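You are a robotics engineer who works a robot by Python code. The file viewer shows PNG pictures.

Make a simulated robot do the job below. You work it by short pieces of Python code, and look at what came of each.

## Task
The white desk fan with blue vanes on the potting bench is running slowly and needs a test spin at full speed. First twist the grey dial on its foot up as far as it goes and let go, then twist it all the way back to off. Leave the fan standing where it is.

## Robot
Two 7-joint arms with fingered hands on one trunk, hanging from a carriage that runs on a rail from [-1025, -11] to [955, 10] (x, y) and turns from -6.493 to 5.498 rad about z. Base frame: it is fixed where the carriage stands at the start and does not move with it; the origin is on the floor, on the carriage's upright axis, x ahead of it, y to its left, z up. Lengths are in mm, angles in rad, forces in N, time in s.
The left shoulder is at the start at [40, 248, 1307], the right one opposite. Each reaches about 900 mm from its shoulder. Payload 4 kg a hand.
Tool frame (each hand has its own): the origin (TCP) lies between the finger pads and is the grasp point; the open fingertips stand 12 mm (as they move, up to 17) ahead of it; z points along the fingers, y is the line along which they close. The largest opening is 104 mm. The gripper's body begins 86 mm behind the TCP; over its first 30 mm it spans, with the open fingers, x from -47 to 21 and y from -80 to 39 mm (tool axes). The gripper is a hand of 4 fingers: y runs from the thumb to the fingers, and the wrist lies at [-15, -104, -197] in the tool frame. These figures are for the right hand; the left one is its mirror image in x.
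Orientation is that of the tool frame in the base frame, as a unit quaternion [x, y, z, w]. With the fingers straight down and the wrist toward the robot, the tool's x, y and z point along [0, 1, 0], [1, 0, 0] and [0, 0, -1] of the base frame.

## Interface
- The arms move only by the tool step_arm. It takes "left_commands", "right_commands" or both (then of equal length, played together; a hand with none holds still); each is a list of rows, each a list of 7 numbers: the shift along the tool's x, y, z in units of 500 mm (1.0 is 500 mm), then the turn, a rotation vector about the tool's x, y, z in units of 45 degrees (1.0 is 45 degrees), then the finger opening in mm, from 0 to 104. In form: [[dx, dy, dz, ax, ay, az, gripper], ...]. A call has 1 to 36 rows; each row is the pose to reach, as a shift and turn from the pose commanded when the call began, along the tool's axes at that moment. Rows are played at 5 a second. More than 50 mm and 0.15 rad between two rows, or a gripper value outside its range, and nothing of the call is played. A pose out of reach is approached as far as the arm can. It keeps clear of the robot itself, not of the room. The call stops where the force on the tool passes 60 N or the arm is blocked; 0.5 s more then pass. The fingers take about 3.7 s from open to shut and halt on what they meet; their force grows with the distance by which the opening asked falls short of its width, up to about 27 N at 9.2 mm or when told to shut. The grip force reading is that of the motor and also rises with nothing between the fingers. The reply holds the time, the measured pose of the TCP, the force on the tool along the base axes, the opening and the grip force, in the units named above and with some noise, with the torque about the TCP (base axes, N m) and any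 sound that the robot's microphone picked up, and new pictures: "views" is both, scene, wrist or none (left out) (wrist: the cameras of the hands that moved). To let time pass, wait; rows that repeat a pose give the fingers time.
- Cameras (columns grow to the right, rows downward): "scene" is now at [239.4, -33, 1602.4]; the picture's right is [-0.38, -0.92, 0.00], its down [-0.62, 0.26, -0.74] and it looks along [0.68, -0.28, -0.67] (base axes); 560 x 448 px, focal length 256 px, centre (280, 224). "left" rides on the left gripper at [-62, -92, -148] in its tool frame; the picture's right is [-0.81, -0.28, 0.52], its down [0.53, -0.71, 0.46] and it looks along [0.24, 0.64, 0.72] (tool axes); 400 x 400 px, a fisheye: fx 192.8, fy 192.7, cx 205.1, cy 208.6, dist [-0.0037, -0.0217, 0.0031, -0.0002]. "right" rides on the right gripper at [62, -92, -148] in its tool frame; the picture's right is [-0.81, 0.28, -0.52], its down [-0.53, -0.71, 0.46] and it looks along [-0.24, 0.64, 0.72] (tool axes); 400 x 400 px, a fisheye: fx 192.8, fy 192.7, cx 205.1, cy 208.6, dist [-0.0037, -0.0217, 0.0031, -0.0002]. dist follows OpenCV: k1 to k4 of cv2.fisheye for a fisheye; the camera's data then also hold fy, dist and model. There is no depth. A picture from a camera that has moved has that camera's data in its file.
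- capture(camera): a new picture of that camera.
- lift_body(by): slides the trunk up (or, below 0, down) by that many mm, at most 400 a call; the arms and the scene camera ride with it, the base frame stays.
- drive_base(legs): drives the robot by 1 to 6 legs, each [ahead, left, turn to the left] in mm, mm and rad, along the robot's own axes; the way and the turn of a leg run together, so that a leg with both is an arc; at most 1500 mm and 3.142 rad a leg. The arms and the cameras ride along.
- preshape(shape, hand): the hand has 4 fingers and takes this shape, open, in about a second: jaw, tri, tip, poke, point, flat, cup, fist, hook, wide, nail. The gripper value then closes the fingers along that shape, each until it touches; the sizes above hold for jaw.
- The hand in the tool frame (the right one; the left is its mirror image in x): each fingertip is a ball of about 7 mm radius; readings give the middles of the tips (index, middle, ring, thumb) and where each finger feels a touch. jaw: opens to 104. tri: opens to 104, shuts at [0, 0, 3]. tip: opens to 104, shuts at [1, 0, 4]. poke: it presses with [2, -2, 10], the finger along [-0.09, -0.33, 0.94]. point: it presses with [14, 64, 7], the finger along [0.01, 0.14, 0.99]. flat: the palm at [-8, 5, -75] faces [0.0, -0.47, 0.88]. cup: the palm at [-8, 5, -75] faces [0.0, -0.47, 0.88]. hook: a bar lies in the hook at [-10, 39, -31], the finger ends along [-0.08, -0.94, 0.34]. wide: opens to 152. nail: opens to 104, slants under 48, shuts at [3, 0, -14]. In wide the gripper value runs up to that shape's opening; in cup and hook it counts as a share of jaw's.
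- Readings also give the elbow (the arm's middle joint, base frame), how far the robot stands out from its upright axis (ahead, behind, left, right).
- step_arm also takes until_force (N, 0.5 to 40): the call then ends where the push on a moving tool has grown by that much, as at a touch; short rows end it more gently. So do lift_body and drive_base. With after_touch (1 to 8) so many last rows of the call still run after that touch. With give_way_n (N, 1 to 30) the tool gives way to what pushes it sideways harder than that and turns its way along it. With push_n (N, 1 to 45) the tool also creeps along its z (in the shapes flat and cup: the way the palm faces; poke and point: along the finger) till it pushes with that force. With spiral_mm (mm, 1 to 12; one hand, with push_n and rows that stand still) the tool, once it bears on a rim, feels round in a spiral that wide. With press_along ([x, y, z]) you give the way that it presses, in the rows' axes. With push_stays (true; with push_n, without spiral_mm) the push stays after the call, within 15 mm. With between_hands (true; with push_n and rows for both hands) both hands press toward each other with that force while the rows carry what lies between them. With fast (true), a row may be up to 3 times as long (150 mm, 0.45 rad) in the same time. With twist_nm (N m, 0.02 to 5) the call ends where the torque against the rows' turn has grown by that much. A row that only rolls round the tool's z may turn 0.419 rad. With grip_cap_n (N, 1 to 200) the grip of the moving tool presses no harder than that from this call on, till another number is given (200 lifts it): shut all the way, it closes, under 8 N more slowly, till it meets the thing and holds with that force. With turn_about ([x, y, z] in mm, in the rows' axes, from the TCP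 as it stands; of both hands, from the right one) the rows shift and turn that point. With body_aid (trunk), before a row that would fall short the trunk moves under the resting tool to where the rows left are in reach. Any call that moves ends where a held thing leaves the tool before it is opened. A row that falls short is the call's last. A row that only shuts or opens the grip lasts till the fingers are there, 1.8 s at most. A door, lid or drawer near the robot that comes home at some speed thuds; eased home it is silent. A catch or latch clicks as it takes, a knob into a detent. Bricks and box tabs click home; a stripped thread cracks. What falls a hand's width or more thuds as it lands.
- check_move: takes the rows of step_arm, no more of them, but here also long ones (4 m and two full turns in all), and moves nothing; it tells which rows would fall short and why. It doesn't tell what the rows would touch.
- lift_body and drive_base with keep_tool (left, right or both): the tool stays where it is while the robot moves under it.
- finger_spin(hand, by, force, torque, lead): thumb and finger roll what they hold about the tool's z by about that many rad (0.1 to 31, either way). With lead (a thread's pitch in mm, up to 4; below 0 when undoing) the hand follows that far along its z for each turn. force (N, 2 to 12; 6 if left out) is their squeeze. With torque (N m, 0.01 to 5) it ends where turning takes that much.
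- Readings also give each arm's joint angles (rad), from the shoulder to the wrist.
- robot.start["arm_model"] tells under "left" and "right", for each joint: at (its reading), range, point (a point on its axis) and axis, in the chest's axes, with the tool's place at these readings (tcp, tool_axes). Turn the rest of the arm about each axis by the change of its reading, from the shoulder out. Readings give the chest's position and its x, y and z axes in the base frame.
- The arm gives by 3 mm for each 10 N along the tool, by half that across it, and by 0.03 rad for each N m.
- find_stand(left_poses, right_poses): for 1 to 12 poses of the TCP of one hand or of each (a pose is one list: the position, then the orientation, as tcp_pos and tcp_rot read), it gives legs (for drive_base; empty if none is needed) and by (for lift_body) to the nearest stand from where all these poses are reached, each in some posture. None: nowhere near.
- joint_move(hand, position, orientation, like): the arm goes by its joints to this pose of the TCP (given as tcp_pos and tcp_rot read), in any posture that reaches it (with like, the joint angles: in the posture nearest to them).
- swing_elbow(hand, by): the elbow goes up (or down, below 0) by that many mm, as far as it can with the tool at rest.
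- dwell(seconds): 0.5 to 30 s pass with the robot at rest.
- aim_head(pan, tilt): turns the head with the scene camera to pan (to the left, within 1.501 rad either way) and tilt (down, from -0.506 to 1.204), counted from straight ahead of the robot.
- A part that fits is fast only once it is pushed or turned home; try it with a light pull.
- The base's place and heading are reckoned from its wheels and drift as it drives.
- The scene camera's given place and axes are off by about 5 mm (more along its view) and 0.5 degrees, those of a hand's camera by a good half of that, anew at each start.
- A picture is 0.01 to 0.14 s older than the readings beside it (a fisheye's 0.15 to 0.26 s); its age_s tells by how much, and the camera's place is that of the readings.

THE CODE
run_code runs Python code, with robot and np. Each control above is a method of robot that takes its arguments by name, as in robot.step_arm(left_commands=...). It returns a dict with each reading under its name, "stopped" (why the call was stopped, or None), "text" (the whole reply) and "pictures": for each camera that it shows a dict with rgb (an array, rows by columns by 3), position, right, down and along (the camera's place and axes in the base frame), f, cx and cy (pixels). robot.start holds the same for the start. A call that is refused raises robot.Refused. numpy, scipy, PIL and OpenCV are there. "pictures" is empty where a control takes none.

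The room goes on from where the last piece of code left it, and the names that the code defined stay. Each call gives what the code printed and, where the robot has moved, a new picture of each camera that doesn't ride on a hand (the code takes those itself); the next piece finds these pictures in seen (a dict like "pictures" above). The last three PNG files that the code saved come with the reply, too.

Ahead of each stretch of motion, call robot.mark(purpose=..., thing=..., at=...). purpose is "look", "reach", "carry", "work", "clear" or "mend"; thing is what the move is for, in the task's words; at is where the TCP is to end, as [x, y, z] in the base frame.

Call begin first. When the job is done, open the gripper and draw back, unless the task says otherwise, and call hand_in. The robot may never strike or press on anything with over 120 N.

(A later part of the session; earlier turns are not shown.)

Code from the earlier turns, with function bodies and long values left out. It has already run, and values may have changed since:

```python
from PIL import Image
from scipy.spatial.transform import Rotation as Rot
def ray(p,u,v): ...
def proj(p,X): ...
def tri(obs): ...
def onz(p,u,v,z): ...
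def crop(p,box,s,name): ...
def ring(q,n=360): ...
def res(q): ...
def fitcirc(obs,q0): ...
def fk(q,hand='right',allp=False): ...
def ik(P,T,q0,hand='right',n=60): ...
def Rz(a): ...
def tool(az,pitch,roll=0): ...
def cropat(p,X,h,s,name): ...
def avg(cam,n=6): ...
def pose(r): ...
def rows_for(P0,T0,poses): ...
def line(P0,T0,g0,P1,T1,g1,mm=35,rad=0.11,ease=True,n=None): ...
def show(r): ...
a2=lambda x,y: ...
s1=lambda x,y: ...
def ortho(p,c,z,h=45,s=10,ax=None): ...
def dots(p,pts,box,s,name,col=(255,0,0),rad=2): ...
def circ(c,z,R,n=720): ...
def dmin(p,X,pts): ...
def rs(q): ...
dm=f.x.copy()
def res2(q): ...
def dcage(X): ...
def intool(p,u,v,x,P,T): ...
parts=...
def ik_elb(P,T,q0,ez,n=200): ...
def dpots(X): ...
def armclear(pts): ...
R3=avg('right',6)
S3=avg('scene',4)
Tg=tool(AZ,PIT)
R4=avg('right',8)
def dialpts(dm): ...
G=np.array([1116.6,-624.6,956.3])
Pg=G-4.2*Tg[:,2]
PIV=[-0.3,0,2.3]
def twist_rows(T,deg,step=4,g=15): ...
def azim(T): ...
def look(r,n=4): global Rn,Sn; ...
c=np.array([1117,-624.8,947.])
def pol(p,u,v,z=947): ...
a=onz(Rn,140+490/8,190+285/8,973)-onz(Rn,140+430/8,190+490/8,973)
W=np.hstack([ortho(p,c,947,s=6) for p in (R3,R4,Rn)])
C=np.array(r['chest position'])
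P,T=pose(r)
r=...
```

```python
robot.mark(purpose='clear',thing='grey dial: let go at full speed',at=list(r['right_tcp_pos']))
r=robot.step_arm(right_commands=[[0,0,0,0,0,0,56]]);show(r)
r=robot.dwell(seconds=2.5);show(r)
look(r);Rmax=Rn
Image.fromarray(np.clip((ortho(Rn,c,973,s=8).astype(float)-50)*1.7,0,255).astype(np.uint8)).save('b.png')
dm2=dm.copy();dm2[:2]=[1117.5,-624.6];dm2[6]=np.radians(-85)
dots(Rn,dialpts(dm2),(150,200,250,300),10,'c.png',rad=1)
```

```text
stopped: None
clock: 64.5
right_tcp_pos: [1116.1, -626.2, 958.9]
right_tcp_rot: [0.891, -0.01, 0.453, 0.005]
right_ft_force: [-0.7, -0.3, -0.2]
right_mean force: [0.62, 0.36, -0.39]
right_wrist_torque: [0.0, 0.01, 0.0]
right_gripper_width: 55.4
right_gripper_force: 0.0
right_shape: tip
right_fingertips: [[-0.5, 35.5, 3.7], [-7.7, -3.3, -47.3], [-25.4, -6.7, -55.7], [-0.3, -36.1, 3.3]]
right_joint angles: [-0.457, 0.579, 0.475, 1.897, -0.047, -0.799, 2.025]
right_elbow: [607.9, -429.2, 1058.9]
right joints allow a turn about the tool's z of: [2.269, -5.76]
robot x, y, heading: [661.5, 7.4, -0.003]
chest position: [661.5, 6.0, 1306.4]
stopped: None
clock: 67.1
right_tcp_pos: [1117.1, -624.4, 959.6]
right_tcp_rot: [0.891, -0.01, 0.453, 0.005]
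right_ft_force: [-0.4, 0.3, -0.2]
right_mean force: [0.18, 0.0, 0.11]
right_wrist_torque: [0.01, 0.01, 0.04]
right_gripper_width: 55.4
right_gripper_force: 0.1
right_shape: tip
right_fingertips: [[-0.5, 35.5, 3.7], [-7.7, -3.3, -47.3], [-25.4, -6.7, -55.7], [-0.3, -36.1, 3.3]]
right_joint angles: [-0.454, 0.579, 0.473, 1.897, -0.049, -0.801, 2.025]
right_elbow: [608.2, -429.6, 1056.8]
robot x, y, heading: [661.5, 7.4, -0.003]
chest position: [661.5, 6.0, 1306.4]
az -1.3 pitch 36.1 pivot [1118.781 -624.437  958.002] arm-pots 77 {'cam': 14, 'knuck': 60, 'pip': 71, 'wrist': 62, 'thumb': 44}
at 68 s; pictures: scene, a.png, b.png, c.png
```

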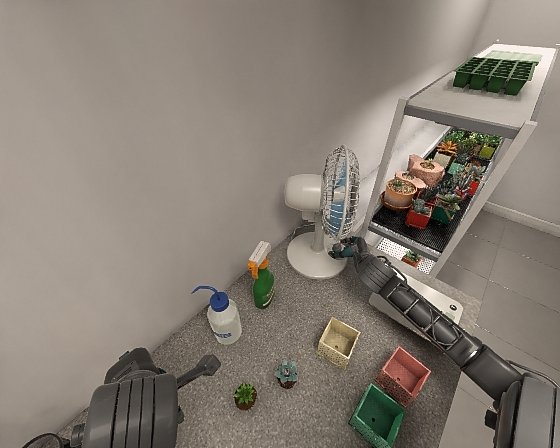

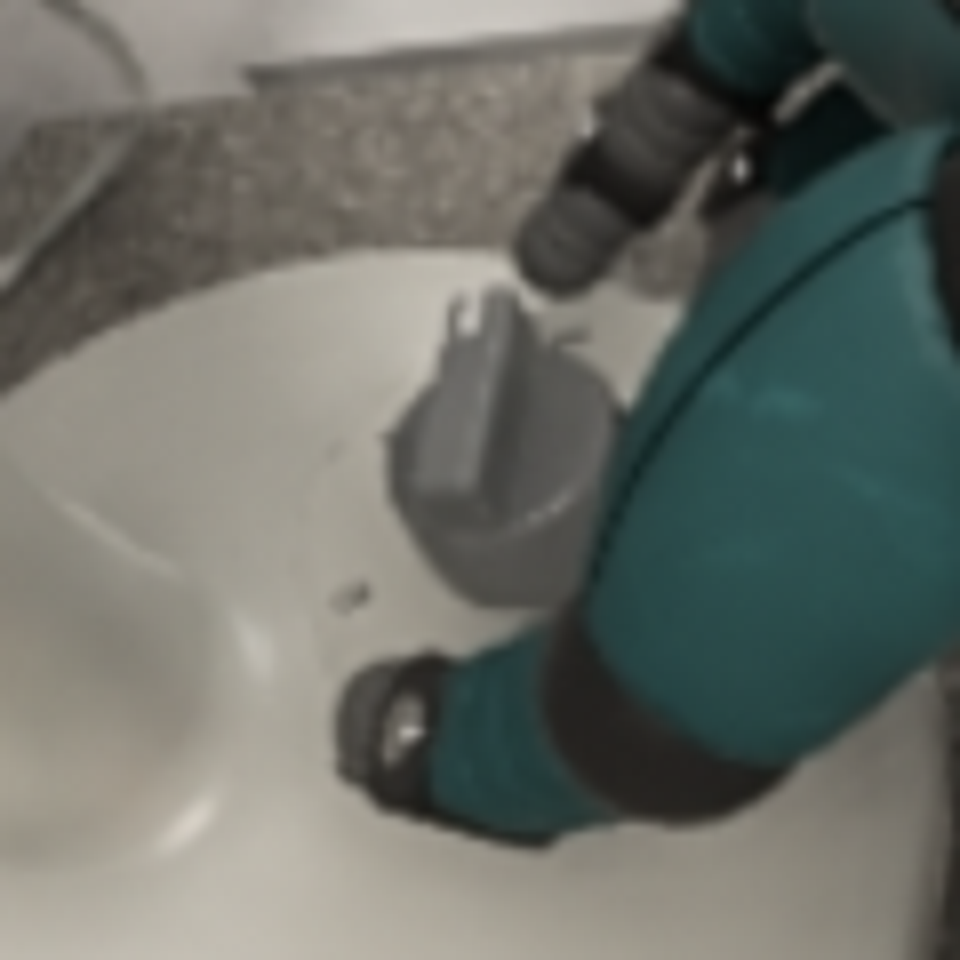

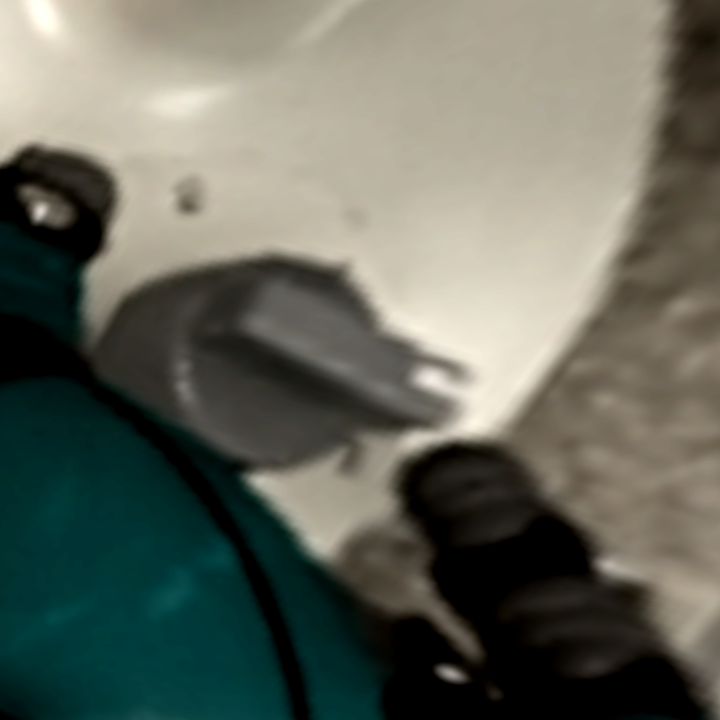

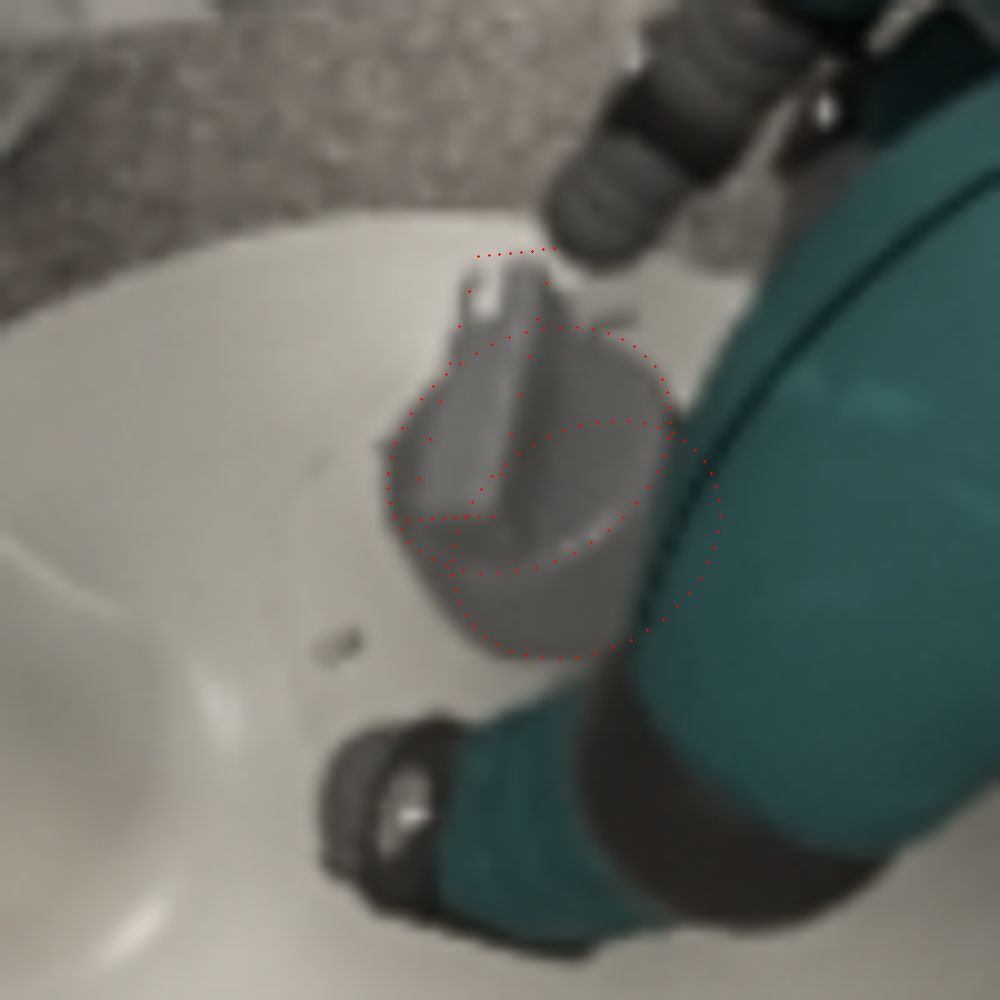

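```python
P,T=pose(r);C=np.array(r['chest position']);q=np.array(r['right_joint angles'])
for az in range(0,86,1):
    T1=tool(az,36);q,e,pts=ik(G-3*T1[:,2]-C,T1,q)
    if az%5==0:print(az,round(e,3),q,(pts[3]+C).round())
print(robot.check_move(right_commands=twist_rows(T,84))['text'])
```

```text
0 0.0 [-0.483  0.585  0.487  1.901 -0.025 -0.774  2.017] [ 604. -433. 1061.]
5 0.0 [-0.542  0.646  0.504  1.881  0.076 -0.681  1.977] [ 595. -449. 1078.]
10 0.0 [-0.607  0.716  0.519  1.853  0.18  -0.583  1.939] [ 590. -467. 1098.]
15 0.0 [-0.679  0.797  0.53   1.818  0.285 -0.477  1.904] [ 587. -485. 1122.]
20 0.0 [-0.761  0.889  0.539  1.777  0.39  -0.361  1.876] [ 588. -504. 1149.]
25 0.0 [-0.861  0.994  0.55   1.73   0.489 -0.234  1.859] [ 595. -523. 1180.]
30 0.0 [-0.985  1.108  0.572  1.676  0.573 -0.093  1.862] [ 608. -540. 1213.]
35 0.023 [-1.122  1.219  0.617  1.617  0.575  0.052  1.937] [ 627. -553. 1243.]
40 0.001 [-1.122  1.247  0.602  1.551  0.108  0.166  2.383] [ 634. -555. 1246.]
45 0.0 [-1.12   1.289  0.58   1.48   0.084  0.287  2.396] [ 646. -559. 1251.]
50 0.0 [-1.095  1.337  0.533  1.403  0.088  0.407  2.384] [ 660. -561. 1255.]
55 0.0 [-1.043  1.393  0.448  1.32   0.118  0.529  2.353] [ 677. -564. 1260.]
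60 0.0 [-0.95   1.476  0.281  1.23   0.215  0.656  2.284] [ 700. -566. 1269.]
65 0.0 [-1.08   1.684  0.141  1.132  0.596  0.838  2.085] [ 752. -564. 1299.]
70 0.19 [-1.122  1.868  0.     1.035  0.88   1.042  1.985] [ 800. -552. 1320.]
75 0.384 [-1.122  1.923 -0.     0.949  0.911  1.169  1.986] [ 816. -547. 1327.]
80 0.666 [-1.122  1.922 -0.012  0.91   0.85   1.261  1.994] [ 827. -542. 1333.]
85 0.765 [-1.122  1.967 -0.021  0.824  0.886  1.382  1.981] [ 836. -538. 1337.]
every row is in reach
right fingertips at the last pose, as now bent (base frame): [[1152.0, -626.0, 956.0], [1107.0, -667.0, 980.0], [1102.0, -683.0, 972.0], [1081.0, -618.0, 957.0]]
at 70 s; pictures: scene
```

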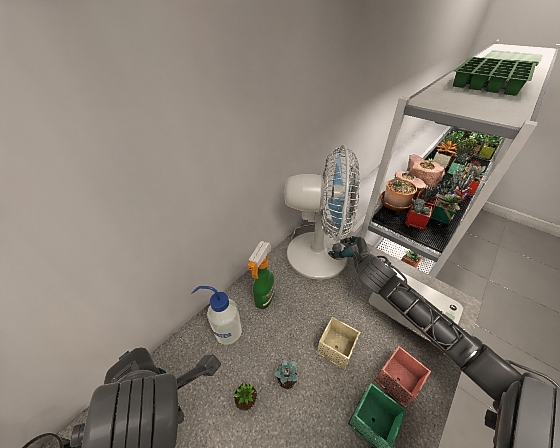

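```python
robot.mark(purpose='work',thing='grey dial: twist back to off',at=[1117,-626,959])
sh=list(T.T@np.array([-0.7,0,-0.8])/500)
r=robot.step_arm(right_commands=[sh+[0,0,0,15]]*2,grip_cap_n=14);show(r)
P,T=pose(r)
assert 23<r['right_gripper_width']<31 and r['right_gripper_force']>8
PIV=[0,0,2.5]
r=robot.step_arm(right_commands=twist_rows(T,21,step=3.5),turn_about=PIV,twist_nm=0.16);show(r)
if not r['stopped']:
    r=robot.swing_elbow(hand='right',by=float(1060-r['right_elbow'][2]));show(r)
    P,T=pose(r)
    r=robot.step_arm(right_commands=twist_rows(T,80-azim(T)),turn_about=PIV,twist_nm=0.2);show(r)
look(r)
```

```text
stopped: None
clock: 71.3
right_tcp_pos: [1115.9, -624.6, 958.2]
right_tcp_rot: [0.891, -0.01, 0.453, 0.005]
right_ft_force: [0.9, -1.2, 0.8]
right_wrist_torque: [0.04, -0.04, -0.03]
right_gripper_width: 27.4
right_gripper_force: 14.0
right_shape: tip
right_fingertips: [[0.7, 21.1, 3.9], [-7.7, -4.3, -47.2], [-25.4, -6.7, -55.7], [-0.1, -21.8, 2.9]]
right_touch: [[-0.8, 16.3, 4.4], -, -, [-1.2, -15.2, 3.4]]
right_joint angles: [-0.457, 0.576, 0.475, 1.897, -0.051, -0.799, 2.025]
right_elbow: [605.4, -429.3, 1058.5]
right joints allow a turn about the tool's z of: [2.269, -5.76]
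robot x, y, heading: [661.5, 7.4, -0.003]
chest position: [661.6, 5.9, 1306.4]
stopped: None
clock: 73.0
right_tcp_pos: [1116.6, -626.6, 958.4]
right_tcp_rot: [0.879, 0.152, 0.446, -0.075]
right_ft_force: [0.7, -3.3, 0.1]
right_wrist_torque: [-0.07, -0.01, 0.0]
right_gripper_width: 24.1
right_gripper_force: 14.1
right_shape: tip
right_fingertips: [[-0.2, 19.5, 3.6], [-8.1, -3.0, -58.9], [-25.0, -4.3, -66.4], [-0.3, -19.7, 2.8]]
right_touch: [[0.1, 14.6, 3.9], -, -, [-0.9, -15.7, 2.6]]
right_joint angles: [-0.731, 0.876, 0.531, 1.775, 0.396, -0.38, 1.847]
right_elbow: [588.3, -503.0, 1143.5]
right joints allow a turn about the tool's z of: [2.618, -5.236]
robot x, y, heading: [661.5, 7.4, -0.003]
chest position: [661.7, 5.4, 1306.3]
stopped: None
clock: 74.4
right_tcp_pos: [1116.6, -626.5, 958.5]
right_tcp_rot: [0.879, 0.152, 0.445, -0.076]
right_ft_force: [1.6, -2.7, -0.5]
right_wrist_torque: [-0.03, 0.0, 0.01]
right_gripper_width: 24.1
right_gripper_force: 13.9
right_shape: tip
right_fingertips: [[-0.2, 19.5, 3.6], [-8.1, -3.0, -58.9], [-25.0, -4.3, -66.4], [-0.3, -19.7, 2.8]]
right_touch: [[-0.1, 15.4, 4.5], -, -, [-0.9, -15.1, 3.5]]
right_joint angles: [-0.497, 0.606, 0.613, 1.775, 0.66, -0.538, 1.258]
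right_elbow: [599.7, -441.9, 1065.8]
robot x, y, heading: [661.5, 7.4, -0.003]
chest position: [660.7, 6.4, 1305.6]
stopped: None
clock: 78.1
right_tcp_pos: [1117.7, -626.7, 957.3]
right_tcp_rot: [0.681, 0.575, 0.348, -0.291]
right_ft_force: [1.6, -3.0, 0.5]
right_wrist_torque: [0.01, -0.03, -0.01]
right_gripper_width: 24.1
right_gripper_force: 13.8
right_shape: tip
right_fingertips: [[-0.2, 19.5, 3.6], [-8.1, -3.0, -58.9], [-25.0, -4.3, -66.4], [0.1, -21.0, 3.2]]
right_touch: [[-0.3, 15.5, 3.6], -, -, [0.4, -15.4, 2.9]]
right_joint angles: [0.173, 0.998, 0.185, 0.738, 2.03, -1.36, -0.511]
right_elbow: [759.1, -519.2, 1141.2]
right joints allow a turn about the tool's z of: [2.094, -0.175]
robot x, y, heading: [661.5, 7.4, -0.003]
chest position: [660.7, 6.4, 1305.1]
heard: click
az 80.1 pitch 36.1 pivot [1118.048 -624.709  955.829] arm-pots 178 {'cam': 101, 'knuck': 40, 'pip': 53, 'wrist': 125, 'thumb': 61}
at 79 s; pictures: scene, a.png, b.png
```

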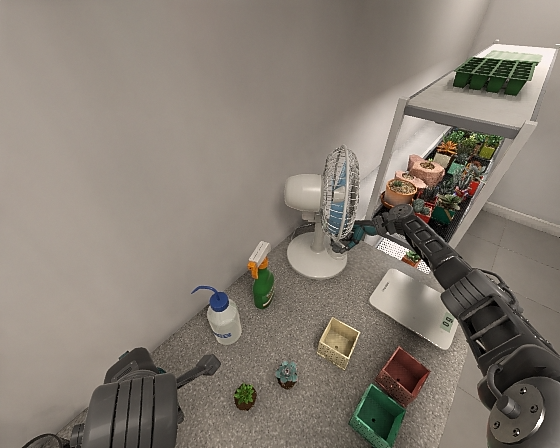

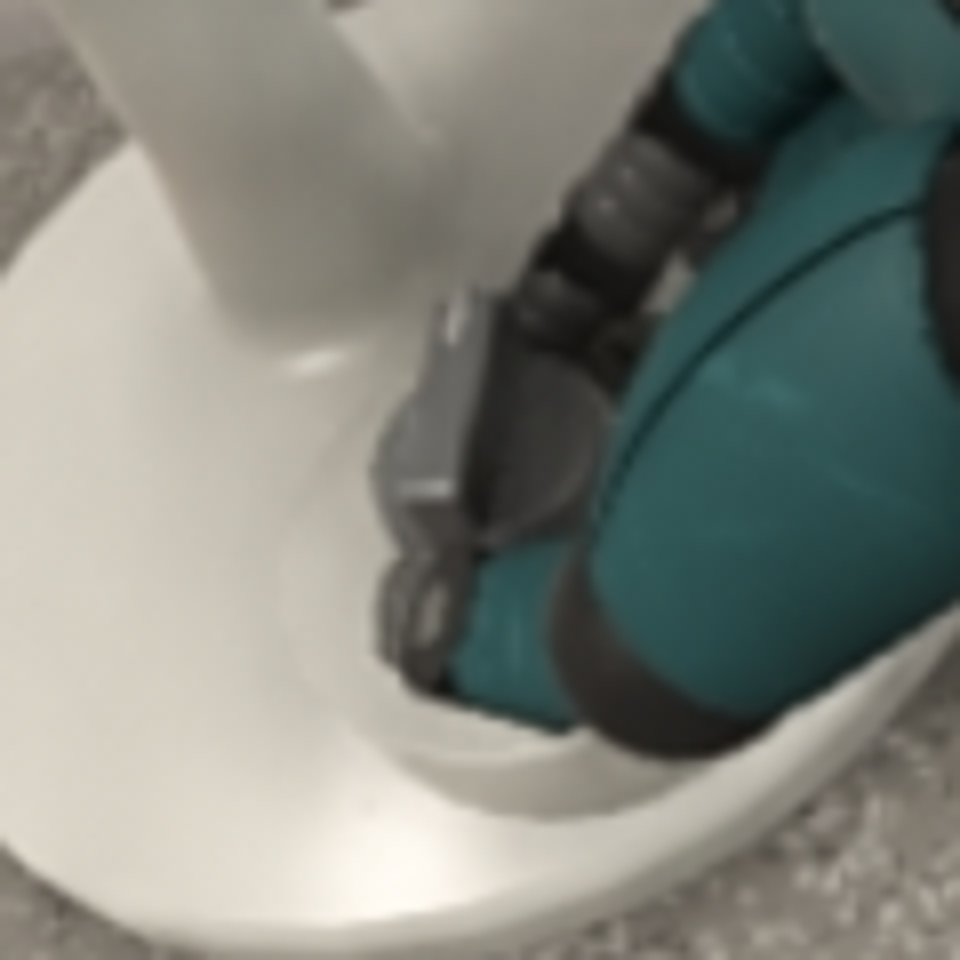

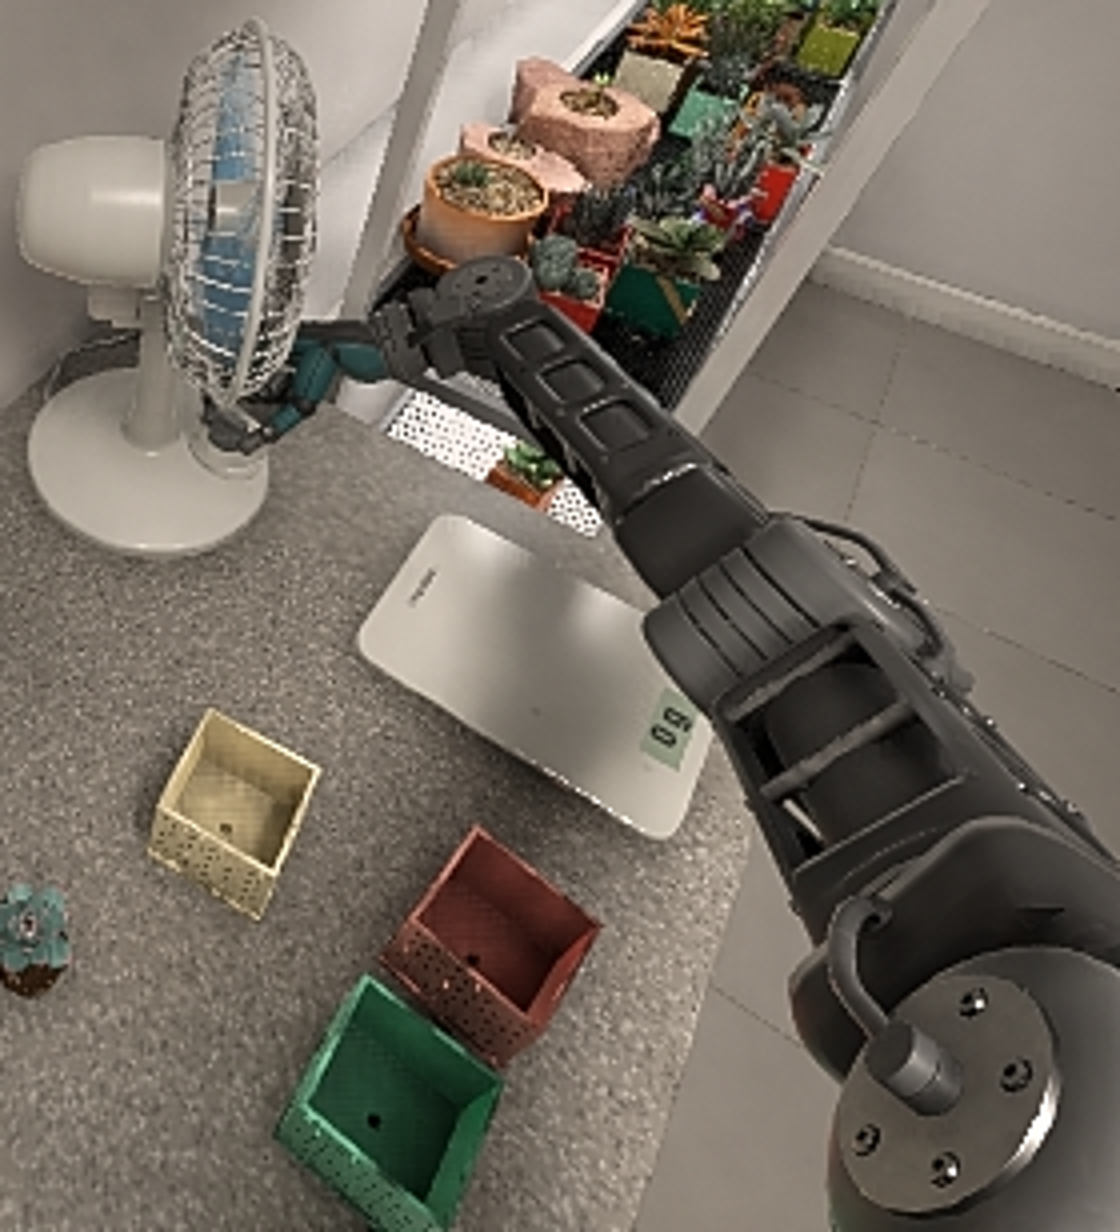

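```python
P,T=pose(r)
G=np.array([1117.5,-625.2,956.6])
robot.mark(purpose='reach',thing='grey dial: new grip for the rest of the way to off',at=list(G-3.2*tool(30,36)[:,2]))
ps=[(P,T,44)]+[(G-3.2*tool(a,36)[:,2],tool(a,36),44) for a in np.linspace(80,30,9)[1:]]
ps+=[(ps[-1][0],ps[-1][1],15)]*2
r=robot.step_arm(right_commands=rows_for(P,T,ps),grip_cap_n=14);show(r)
assert not r['stopped'] and 22<r['right_gripper_width']<31 and r['right_gripper_force']>8
look(r,2);Image.open('a.png').save('c.png')
P,T=pose(r)
robot.mark(purpose='work',thing='grey dial: twist back to off',at=list(G-3.2*tool(75,36)[:,2]))
PIV=[0,0,3.2]
r=robot.step_arm(right_commands=twist_rows(T,54,step=2.5),turn_about=PIV,twist_nm=0.16);show(r)
look(r)
```

```text
stopped: None
clock: 83.9
right_tcp_pos: [1115.8, -627.0, 960.3]
right_tcp_rot: [0.86, 0.232, 0.439, -0.116]
right_ft_force: [2.0, -0.6, 0.1]
right_mean force: [1.39, -0.89, 0.12]
right_wrist_torque: [-0.02, 0.02, -0.02]
right_gripper_width: 22.8
right_gripper_force: 14.0
right_shape: tip
right_fingertips: [[-0.2, 19.5, 3.6], [-9.1, -3.5, -56.2], [-25.4, -6.1, -64.4], [0.4, -20.4, 2.8]]
right_touch: [[-0.9, 15.2, 3.8], -, -, [-0.8, -14.9, 3.4]]
right_joint angles: [-0.843, 1.014, 0.552, 1.669, 1.063, -0.175, 1.257]
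right_elbow: [596.7, -525.5, 1183.1]
right joints allow a turn about the tool's z of: [2.967, -2.094]
robot x, y, heading: [661.5, 7.4, -0.003]
chest position: [660.7, 6.6, 1305.5]
az 29.9 pitch 36.0 pivot [1117.554 -625.992  958.831] arm-pots 202 {'cam': 58, 'knuck': 58, 'pip': 65, 'wrist': 103, 'thumb': 56}
stopped: stopped in row 18 (right hand): the torque grew by the amount asked; the commanded pose is now the measured one
clock: 88.5
right_tcp_pos: [1117.1, -627.1, 959.9]
right_tcp_rot: [0.727, 0.515, 0.373, -0.259]
right_ft_force: [1.4, -0.4, -0.4]
right_wrist_torque: [0.02, 0.0, -0.11]
right_gripper_width: 21.3
right_gripper_force: 14.0
right_shape: tip
right_fingertips: [[0.3, 18.4, 4.2], [-9.0, -3.3, -58.8], [-24.8, -4.2, -65.9], [1.2, -20.0, 2.5]]
right_touch: [[0.0, 13.5, 4.3], -, -, [-0.4, -15.8, 3.0]]
right_joint angles: [-0.112, 0.969, 0.37, 0.997, 2.053, -1.138, -0.354]
right_elbow: [710.5, -513.3, 1131.2]
right joints allow a turn about the tool's z of: [2.094, -0.524]
robot x, y, heading: [661.5, 7.4, -0.003]
chest position: [661.4, 7.1, 1307.5]
heard: click
stopped in row 18 (right hand): the torque grew by the amount asked; the commanded pose is now the measured one
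az 70.1 pitch 36.0 pivot [1117.982 -624.665  958.02 ] arm-pots 175 {'cam': 99, 'knuck': 43, 'pip': 53, 'wrist': 129, 'thumb': 62}
at 89 s; pictures: scene, c.png, a.png, b.png
```

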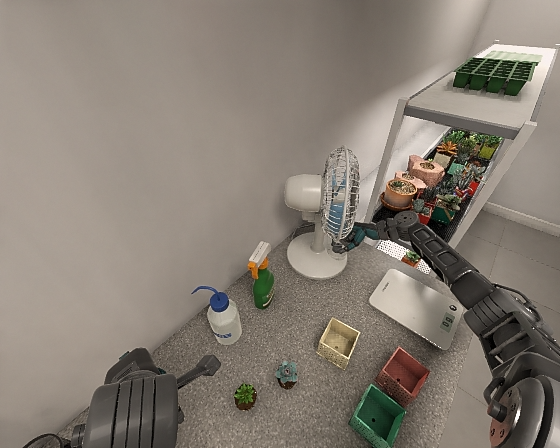

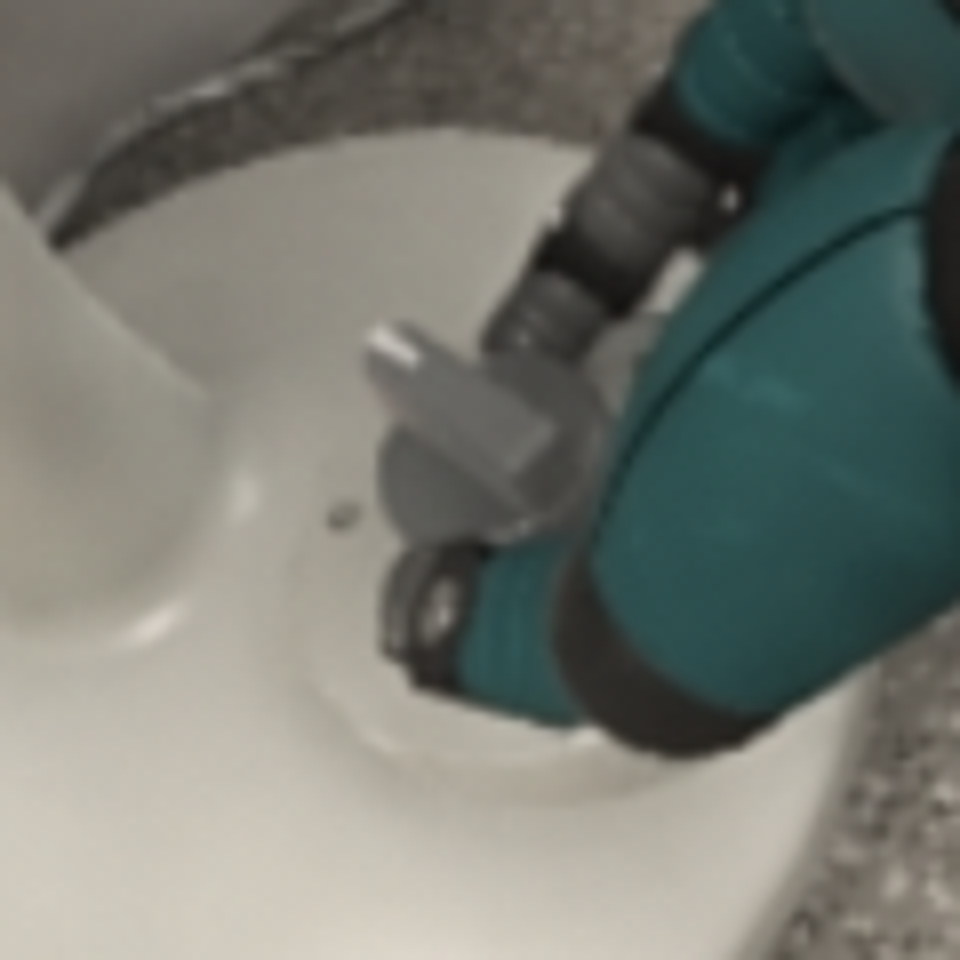

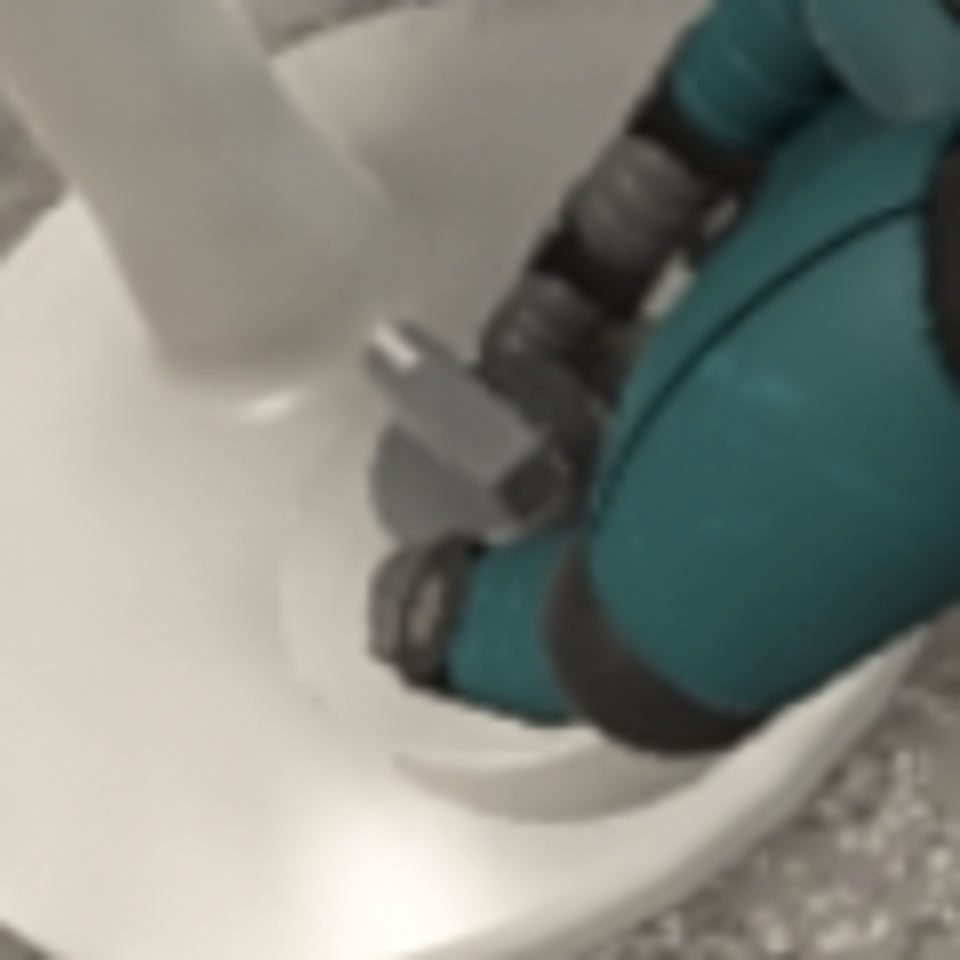

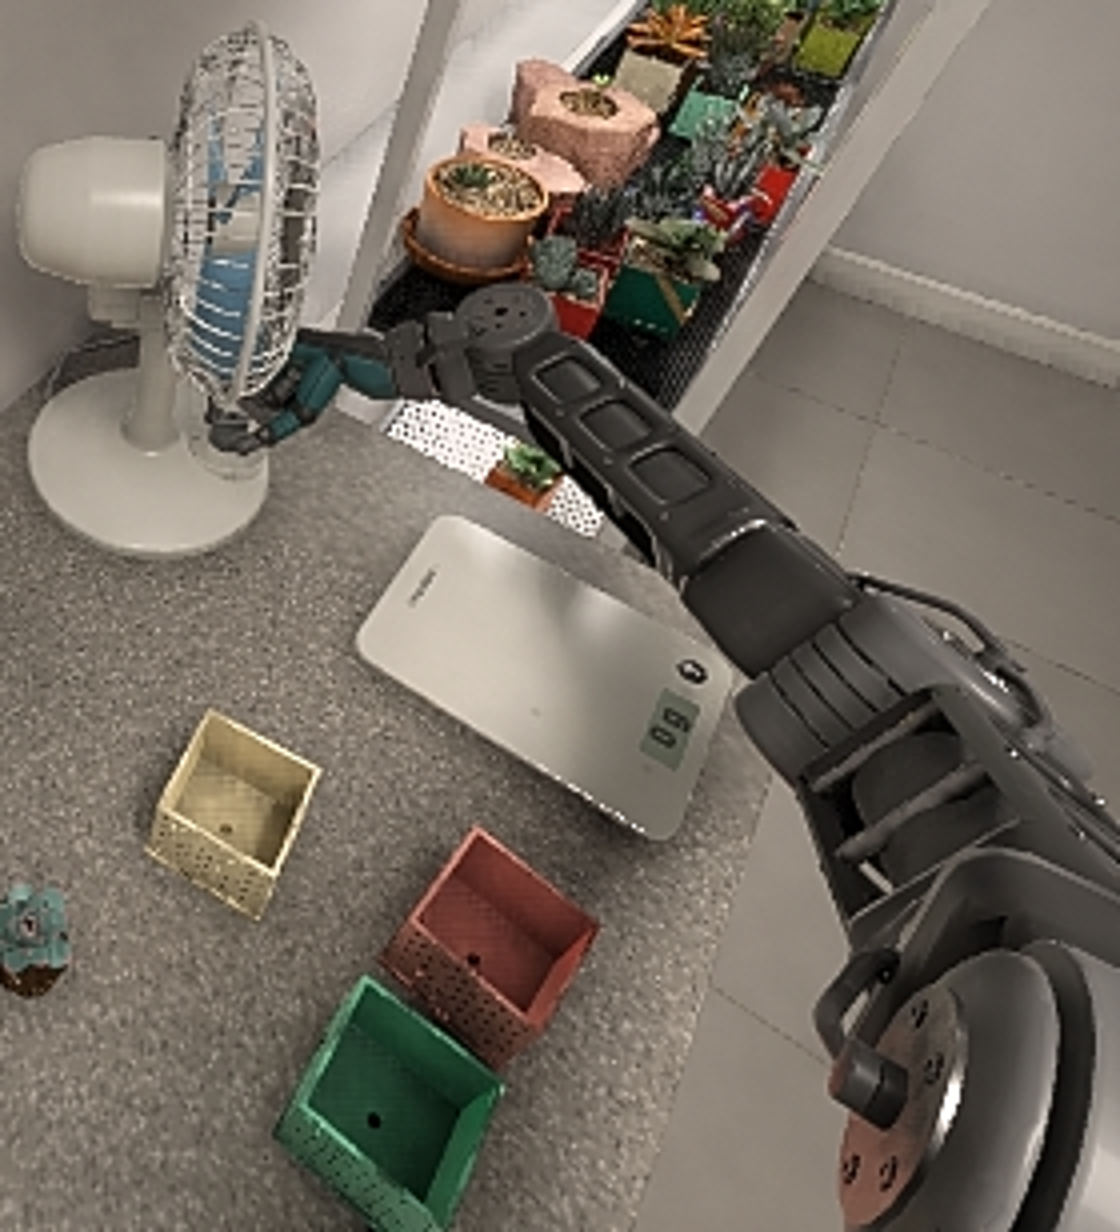

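```python
P,T=pose(r);C=np.array(r['chest position'])
Pe=np.array([985,-655,1060.]);Te=tool(52,40);Pm=P-95*T[:,2]
rv=Rot.from_matrix(Te@T.T).as_rotvec()
ps=[(P,T,48)]
for t in np.arange(1,11)/10:
    s=0.4*t+0.6*(3*t*t-2*t**3)
    ps.append(((1-s)**2*P+2*s*(1-s)*Pm+s*s*Pe,Rot.from_rotvec(rv*s*s).as_matrix()@T,48+32*t))
rows=rows_for(P,T,ps)
ck=robot.check_move(right_commands=rows)['text'];print(ck)
cl=min(dcage(p+t@np.array(v[0],float))-v[1] for p,t,g in ps for v in parts.values());print('cage',cl)
for p,t,g in ps[:7]:print([(round(np.linalg.norm((p+t@[0,s*(g/2+7),3]-G)[:2])),round((p+t@[0,s*(g/2+7),3])[2])) for s in (1,-1)])
assert ck.startswith('every row') and cl>25
robot.mark(purpose='clear',thing='grey dial: let go and draw back',at=list(Pe))
r=robot.step_arm(right_commands=rows);show(r)
Rs=[robot.capture(camera='right')['pictures']['right'] for i in range(8)]
print([np.abs(a['rgb'][60:220,20:200].astype(float)-b['rgb'][60:220,20:200]).mean().round(1) for a,b in zip(Rs[:-1],Rs[1:])])
Rn=avg('right',6);Sn=avg('scene',3)
crop(Rn,(0,0,400,400),3,'right.png')
dm2[6]=np.radians(35)
u,v=proj(Rn,G)[0].astype(int)
A=dots(Rn,dialpts(dm2)[100:],(u-30,v-30,u+30,v+30),14,'a.png',rad=1)
Image.fromarray(np.hstack([S3['rgb'],Sn['rgb'],np.clip(np.abs(S3['rgb'].astype(int)-Sn['rgb'])*3,0,255).astype(np.uint8)])).save('b.png')
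```

```text
every row is in reach
right fingertips at the last pose, as now bent (base frame): [[1001.0, -665.0, 1057.0], [952.0, -695.0, 1089.0], [941.0, -707.0, 1082.0], [970.0, -642.0, 1058.0]]
cage 42.789854478947824
[(31, 958), (31, 958)]
[(33, 965), (34, 964)]
[(38, 974), (41, 974)]
[(44, 986), (53, 985)]
[(52, 998), (69, 998)]
[(60, 1011), (85, 1011)]
[(69, 1024), (103, 1024)]
stopped: None
clock: 92.1
right_tcp_pos: [984.2, -656.5, 1059.7]
right_tcp_rot: [0.814, 0.4, 0.379, -0.185]
right_ft_force: [-1.3, 0.1, -0.5]
right_wrist_torque: [-0.01, 0.01, 0.01]
right_gripper_width: 82.0
right_gripper_force: 0.1
right_shape: tip
right_fingertips: [[-0.7, 47.7, 3.9], [-9.5, -4.6, -46.8], [-24.8, -7.1, -56.6], [0.2, -47.5, 2.9]]
right_joint angles: [-0.838, 0.742, 1.117, 1.639, 1.876, -1.012, 0.094]
right_elbow: [545.1, -479.6, 1148.9]
right joints allow a turn about the tool's z of: [2.793, -1.745]
robot x, y, heading: [661.6, 7.4, -0.003]
chest position: [661.3, 7.3, 1307.2]
[np.float64(13.0), np.float64(20.6), np.float64(1.9), np.float64(1.3), np.float64(12.5), np.float64(3.2), np.float64(3.9)]
at 92 s; pictures: scene, right.png, a.png, b.png
```

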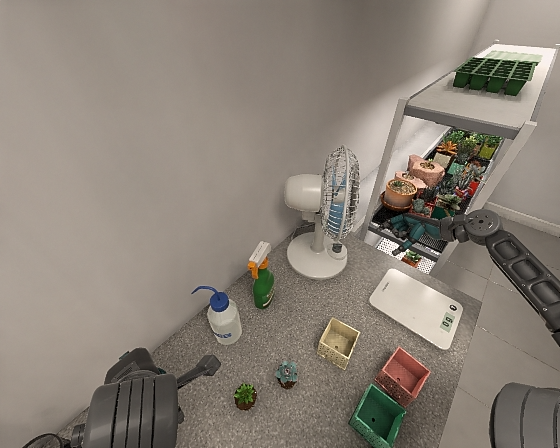

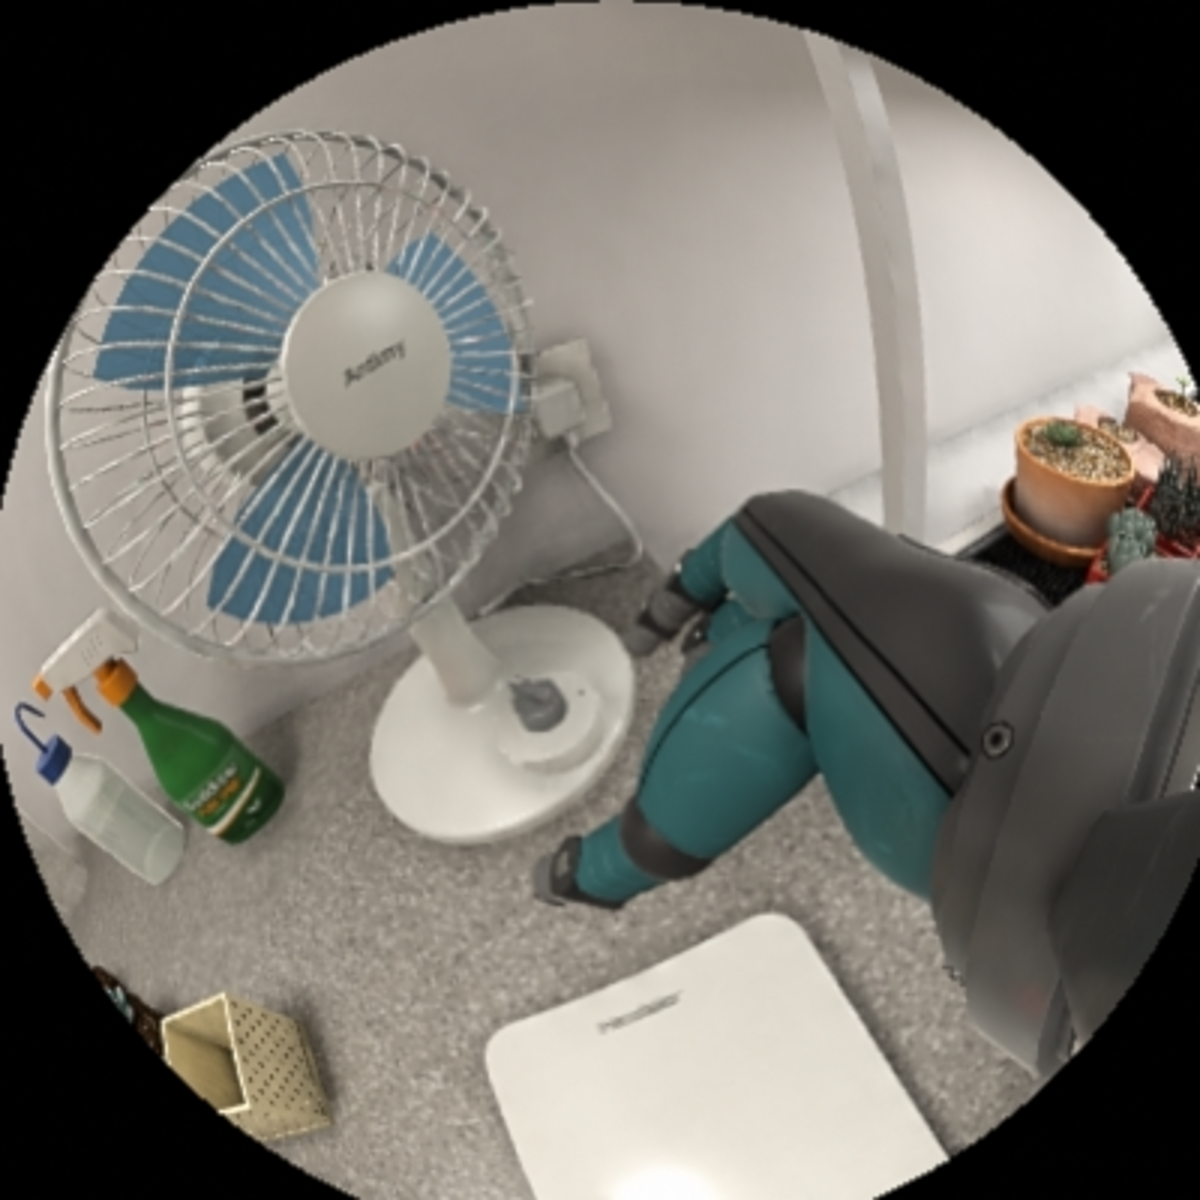

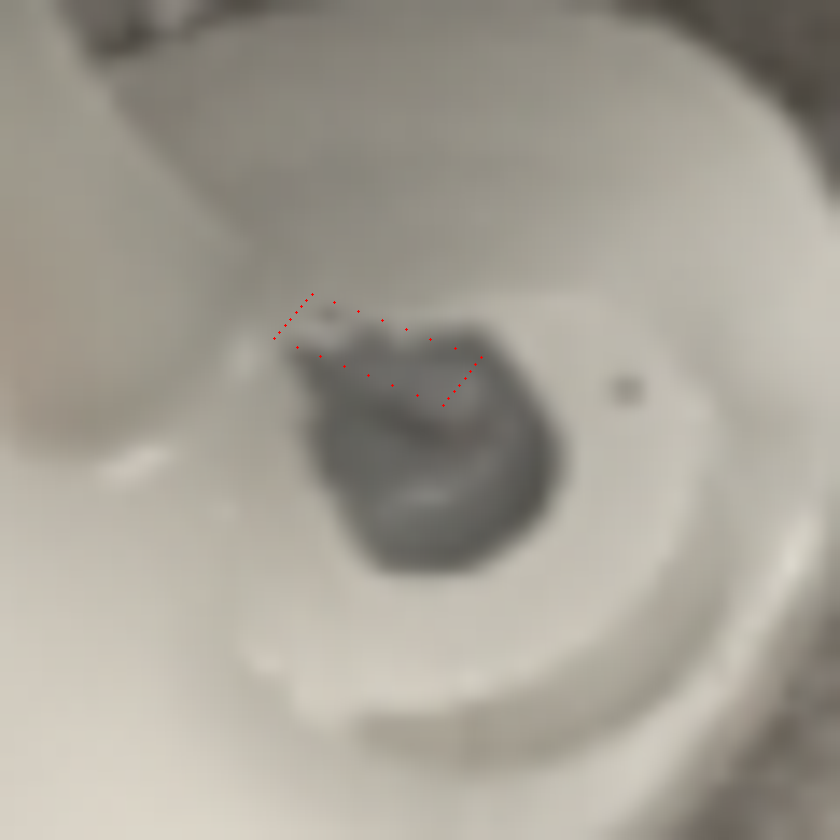

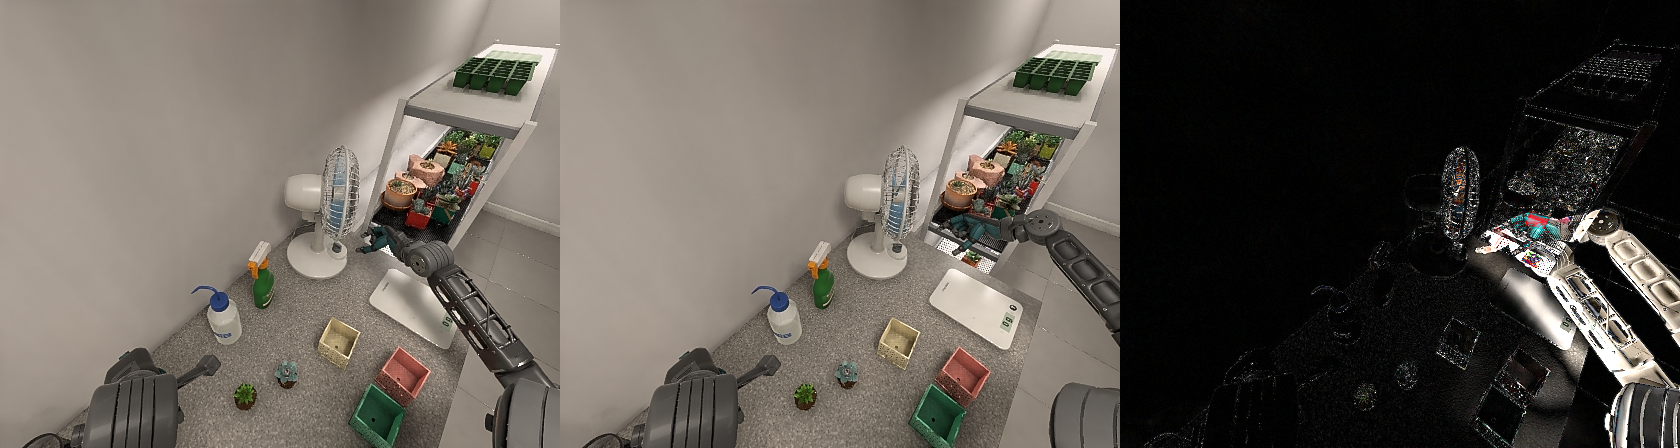

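```python
ims=[]
for s in (1.5,0.7,0.5):
    r=robot.dwell(seconds=s);ims.append(robot.capture(camera='right')['pictures']['right']['rgb'][30:290,0:230])
print(r['clock'],[np.abs(a.astype(float)-b).mean().round(1) for a,b in zip(ims[:-1],ims[1:])])
Image.fromarray(np.hstack(ims)).resize((1380,520),Image.BICUBIC).save('a.png')
```

```text
94.8 [np.float64(1.8), np.float64(11.5)]
at 95 s; pictures: scene, a.png
```

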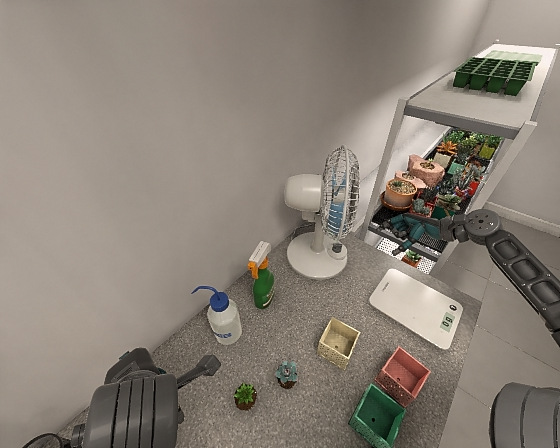

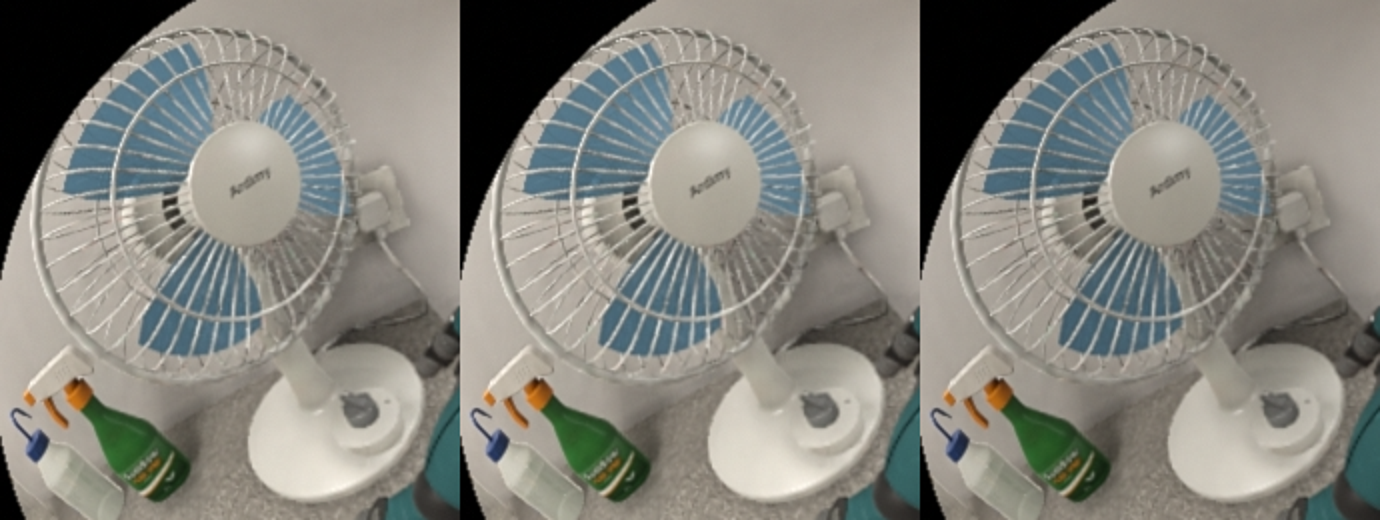

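Request:
hand_in()

```text
Handed in.
```

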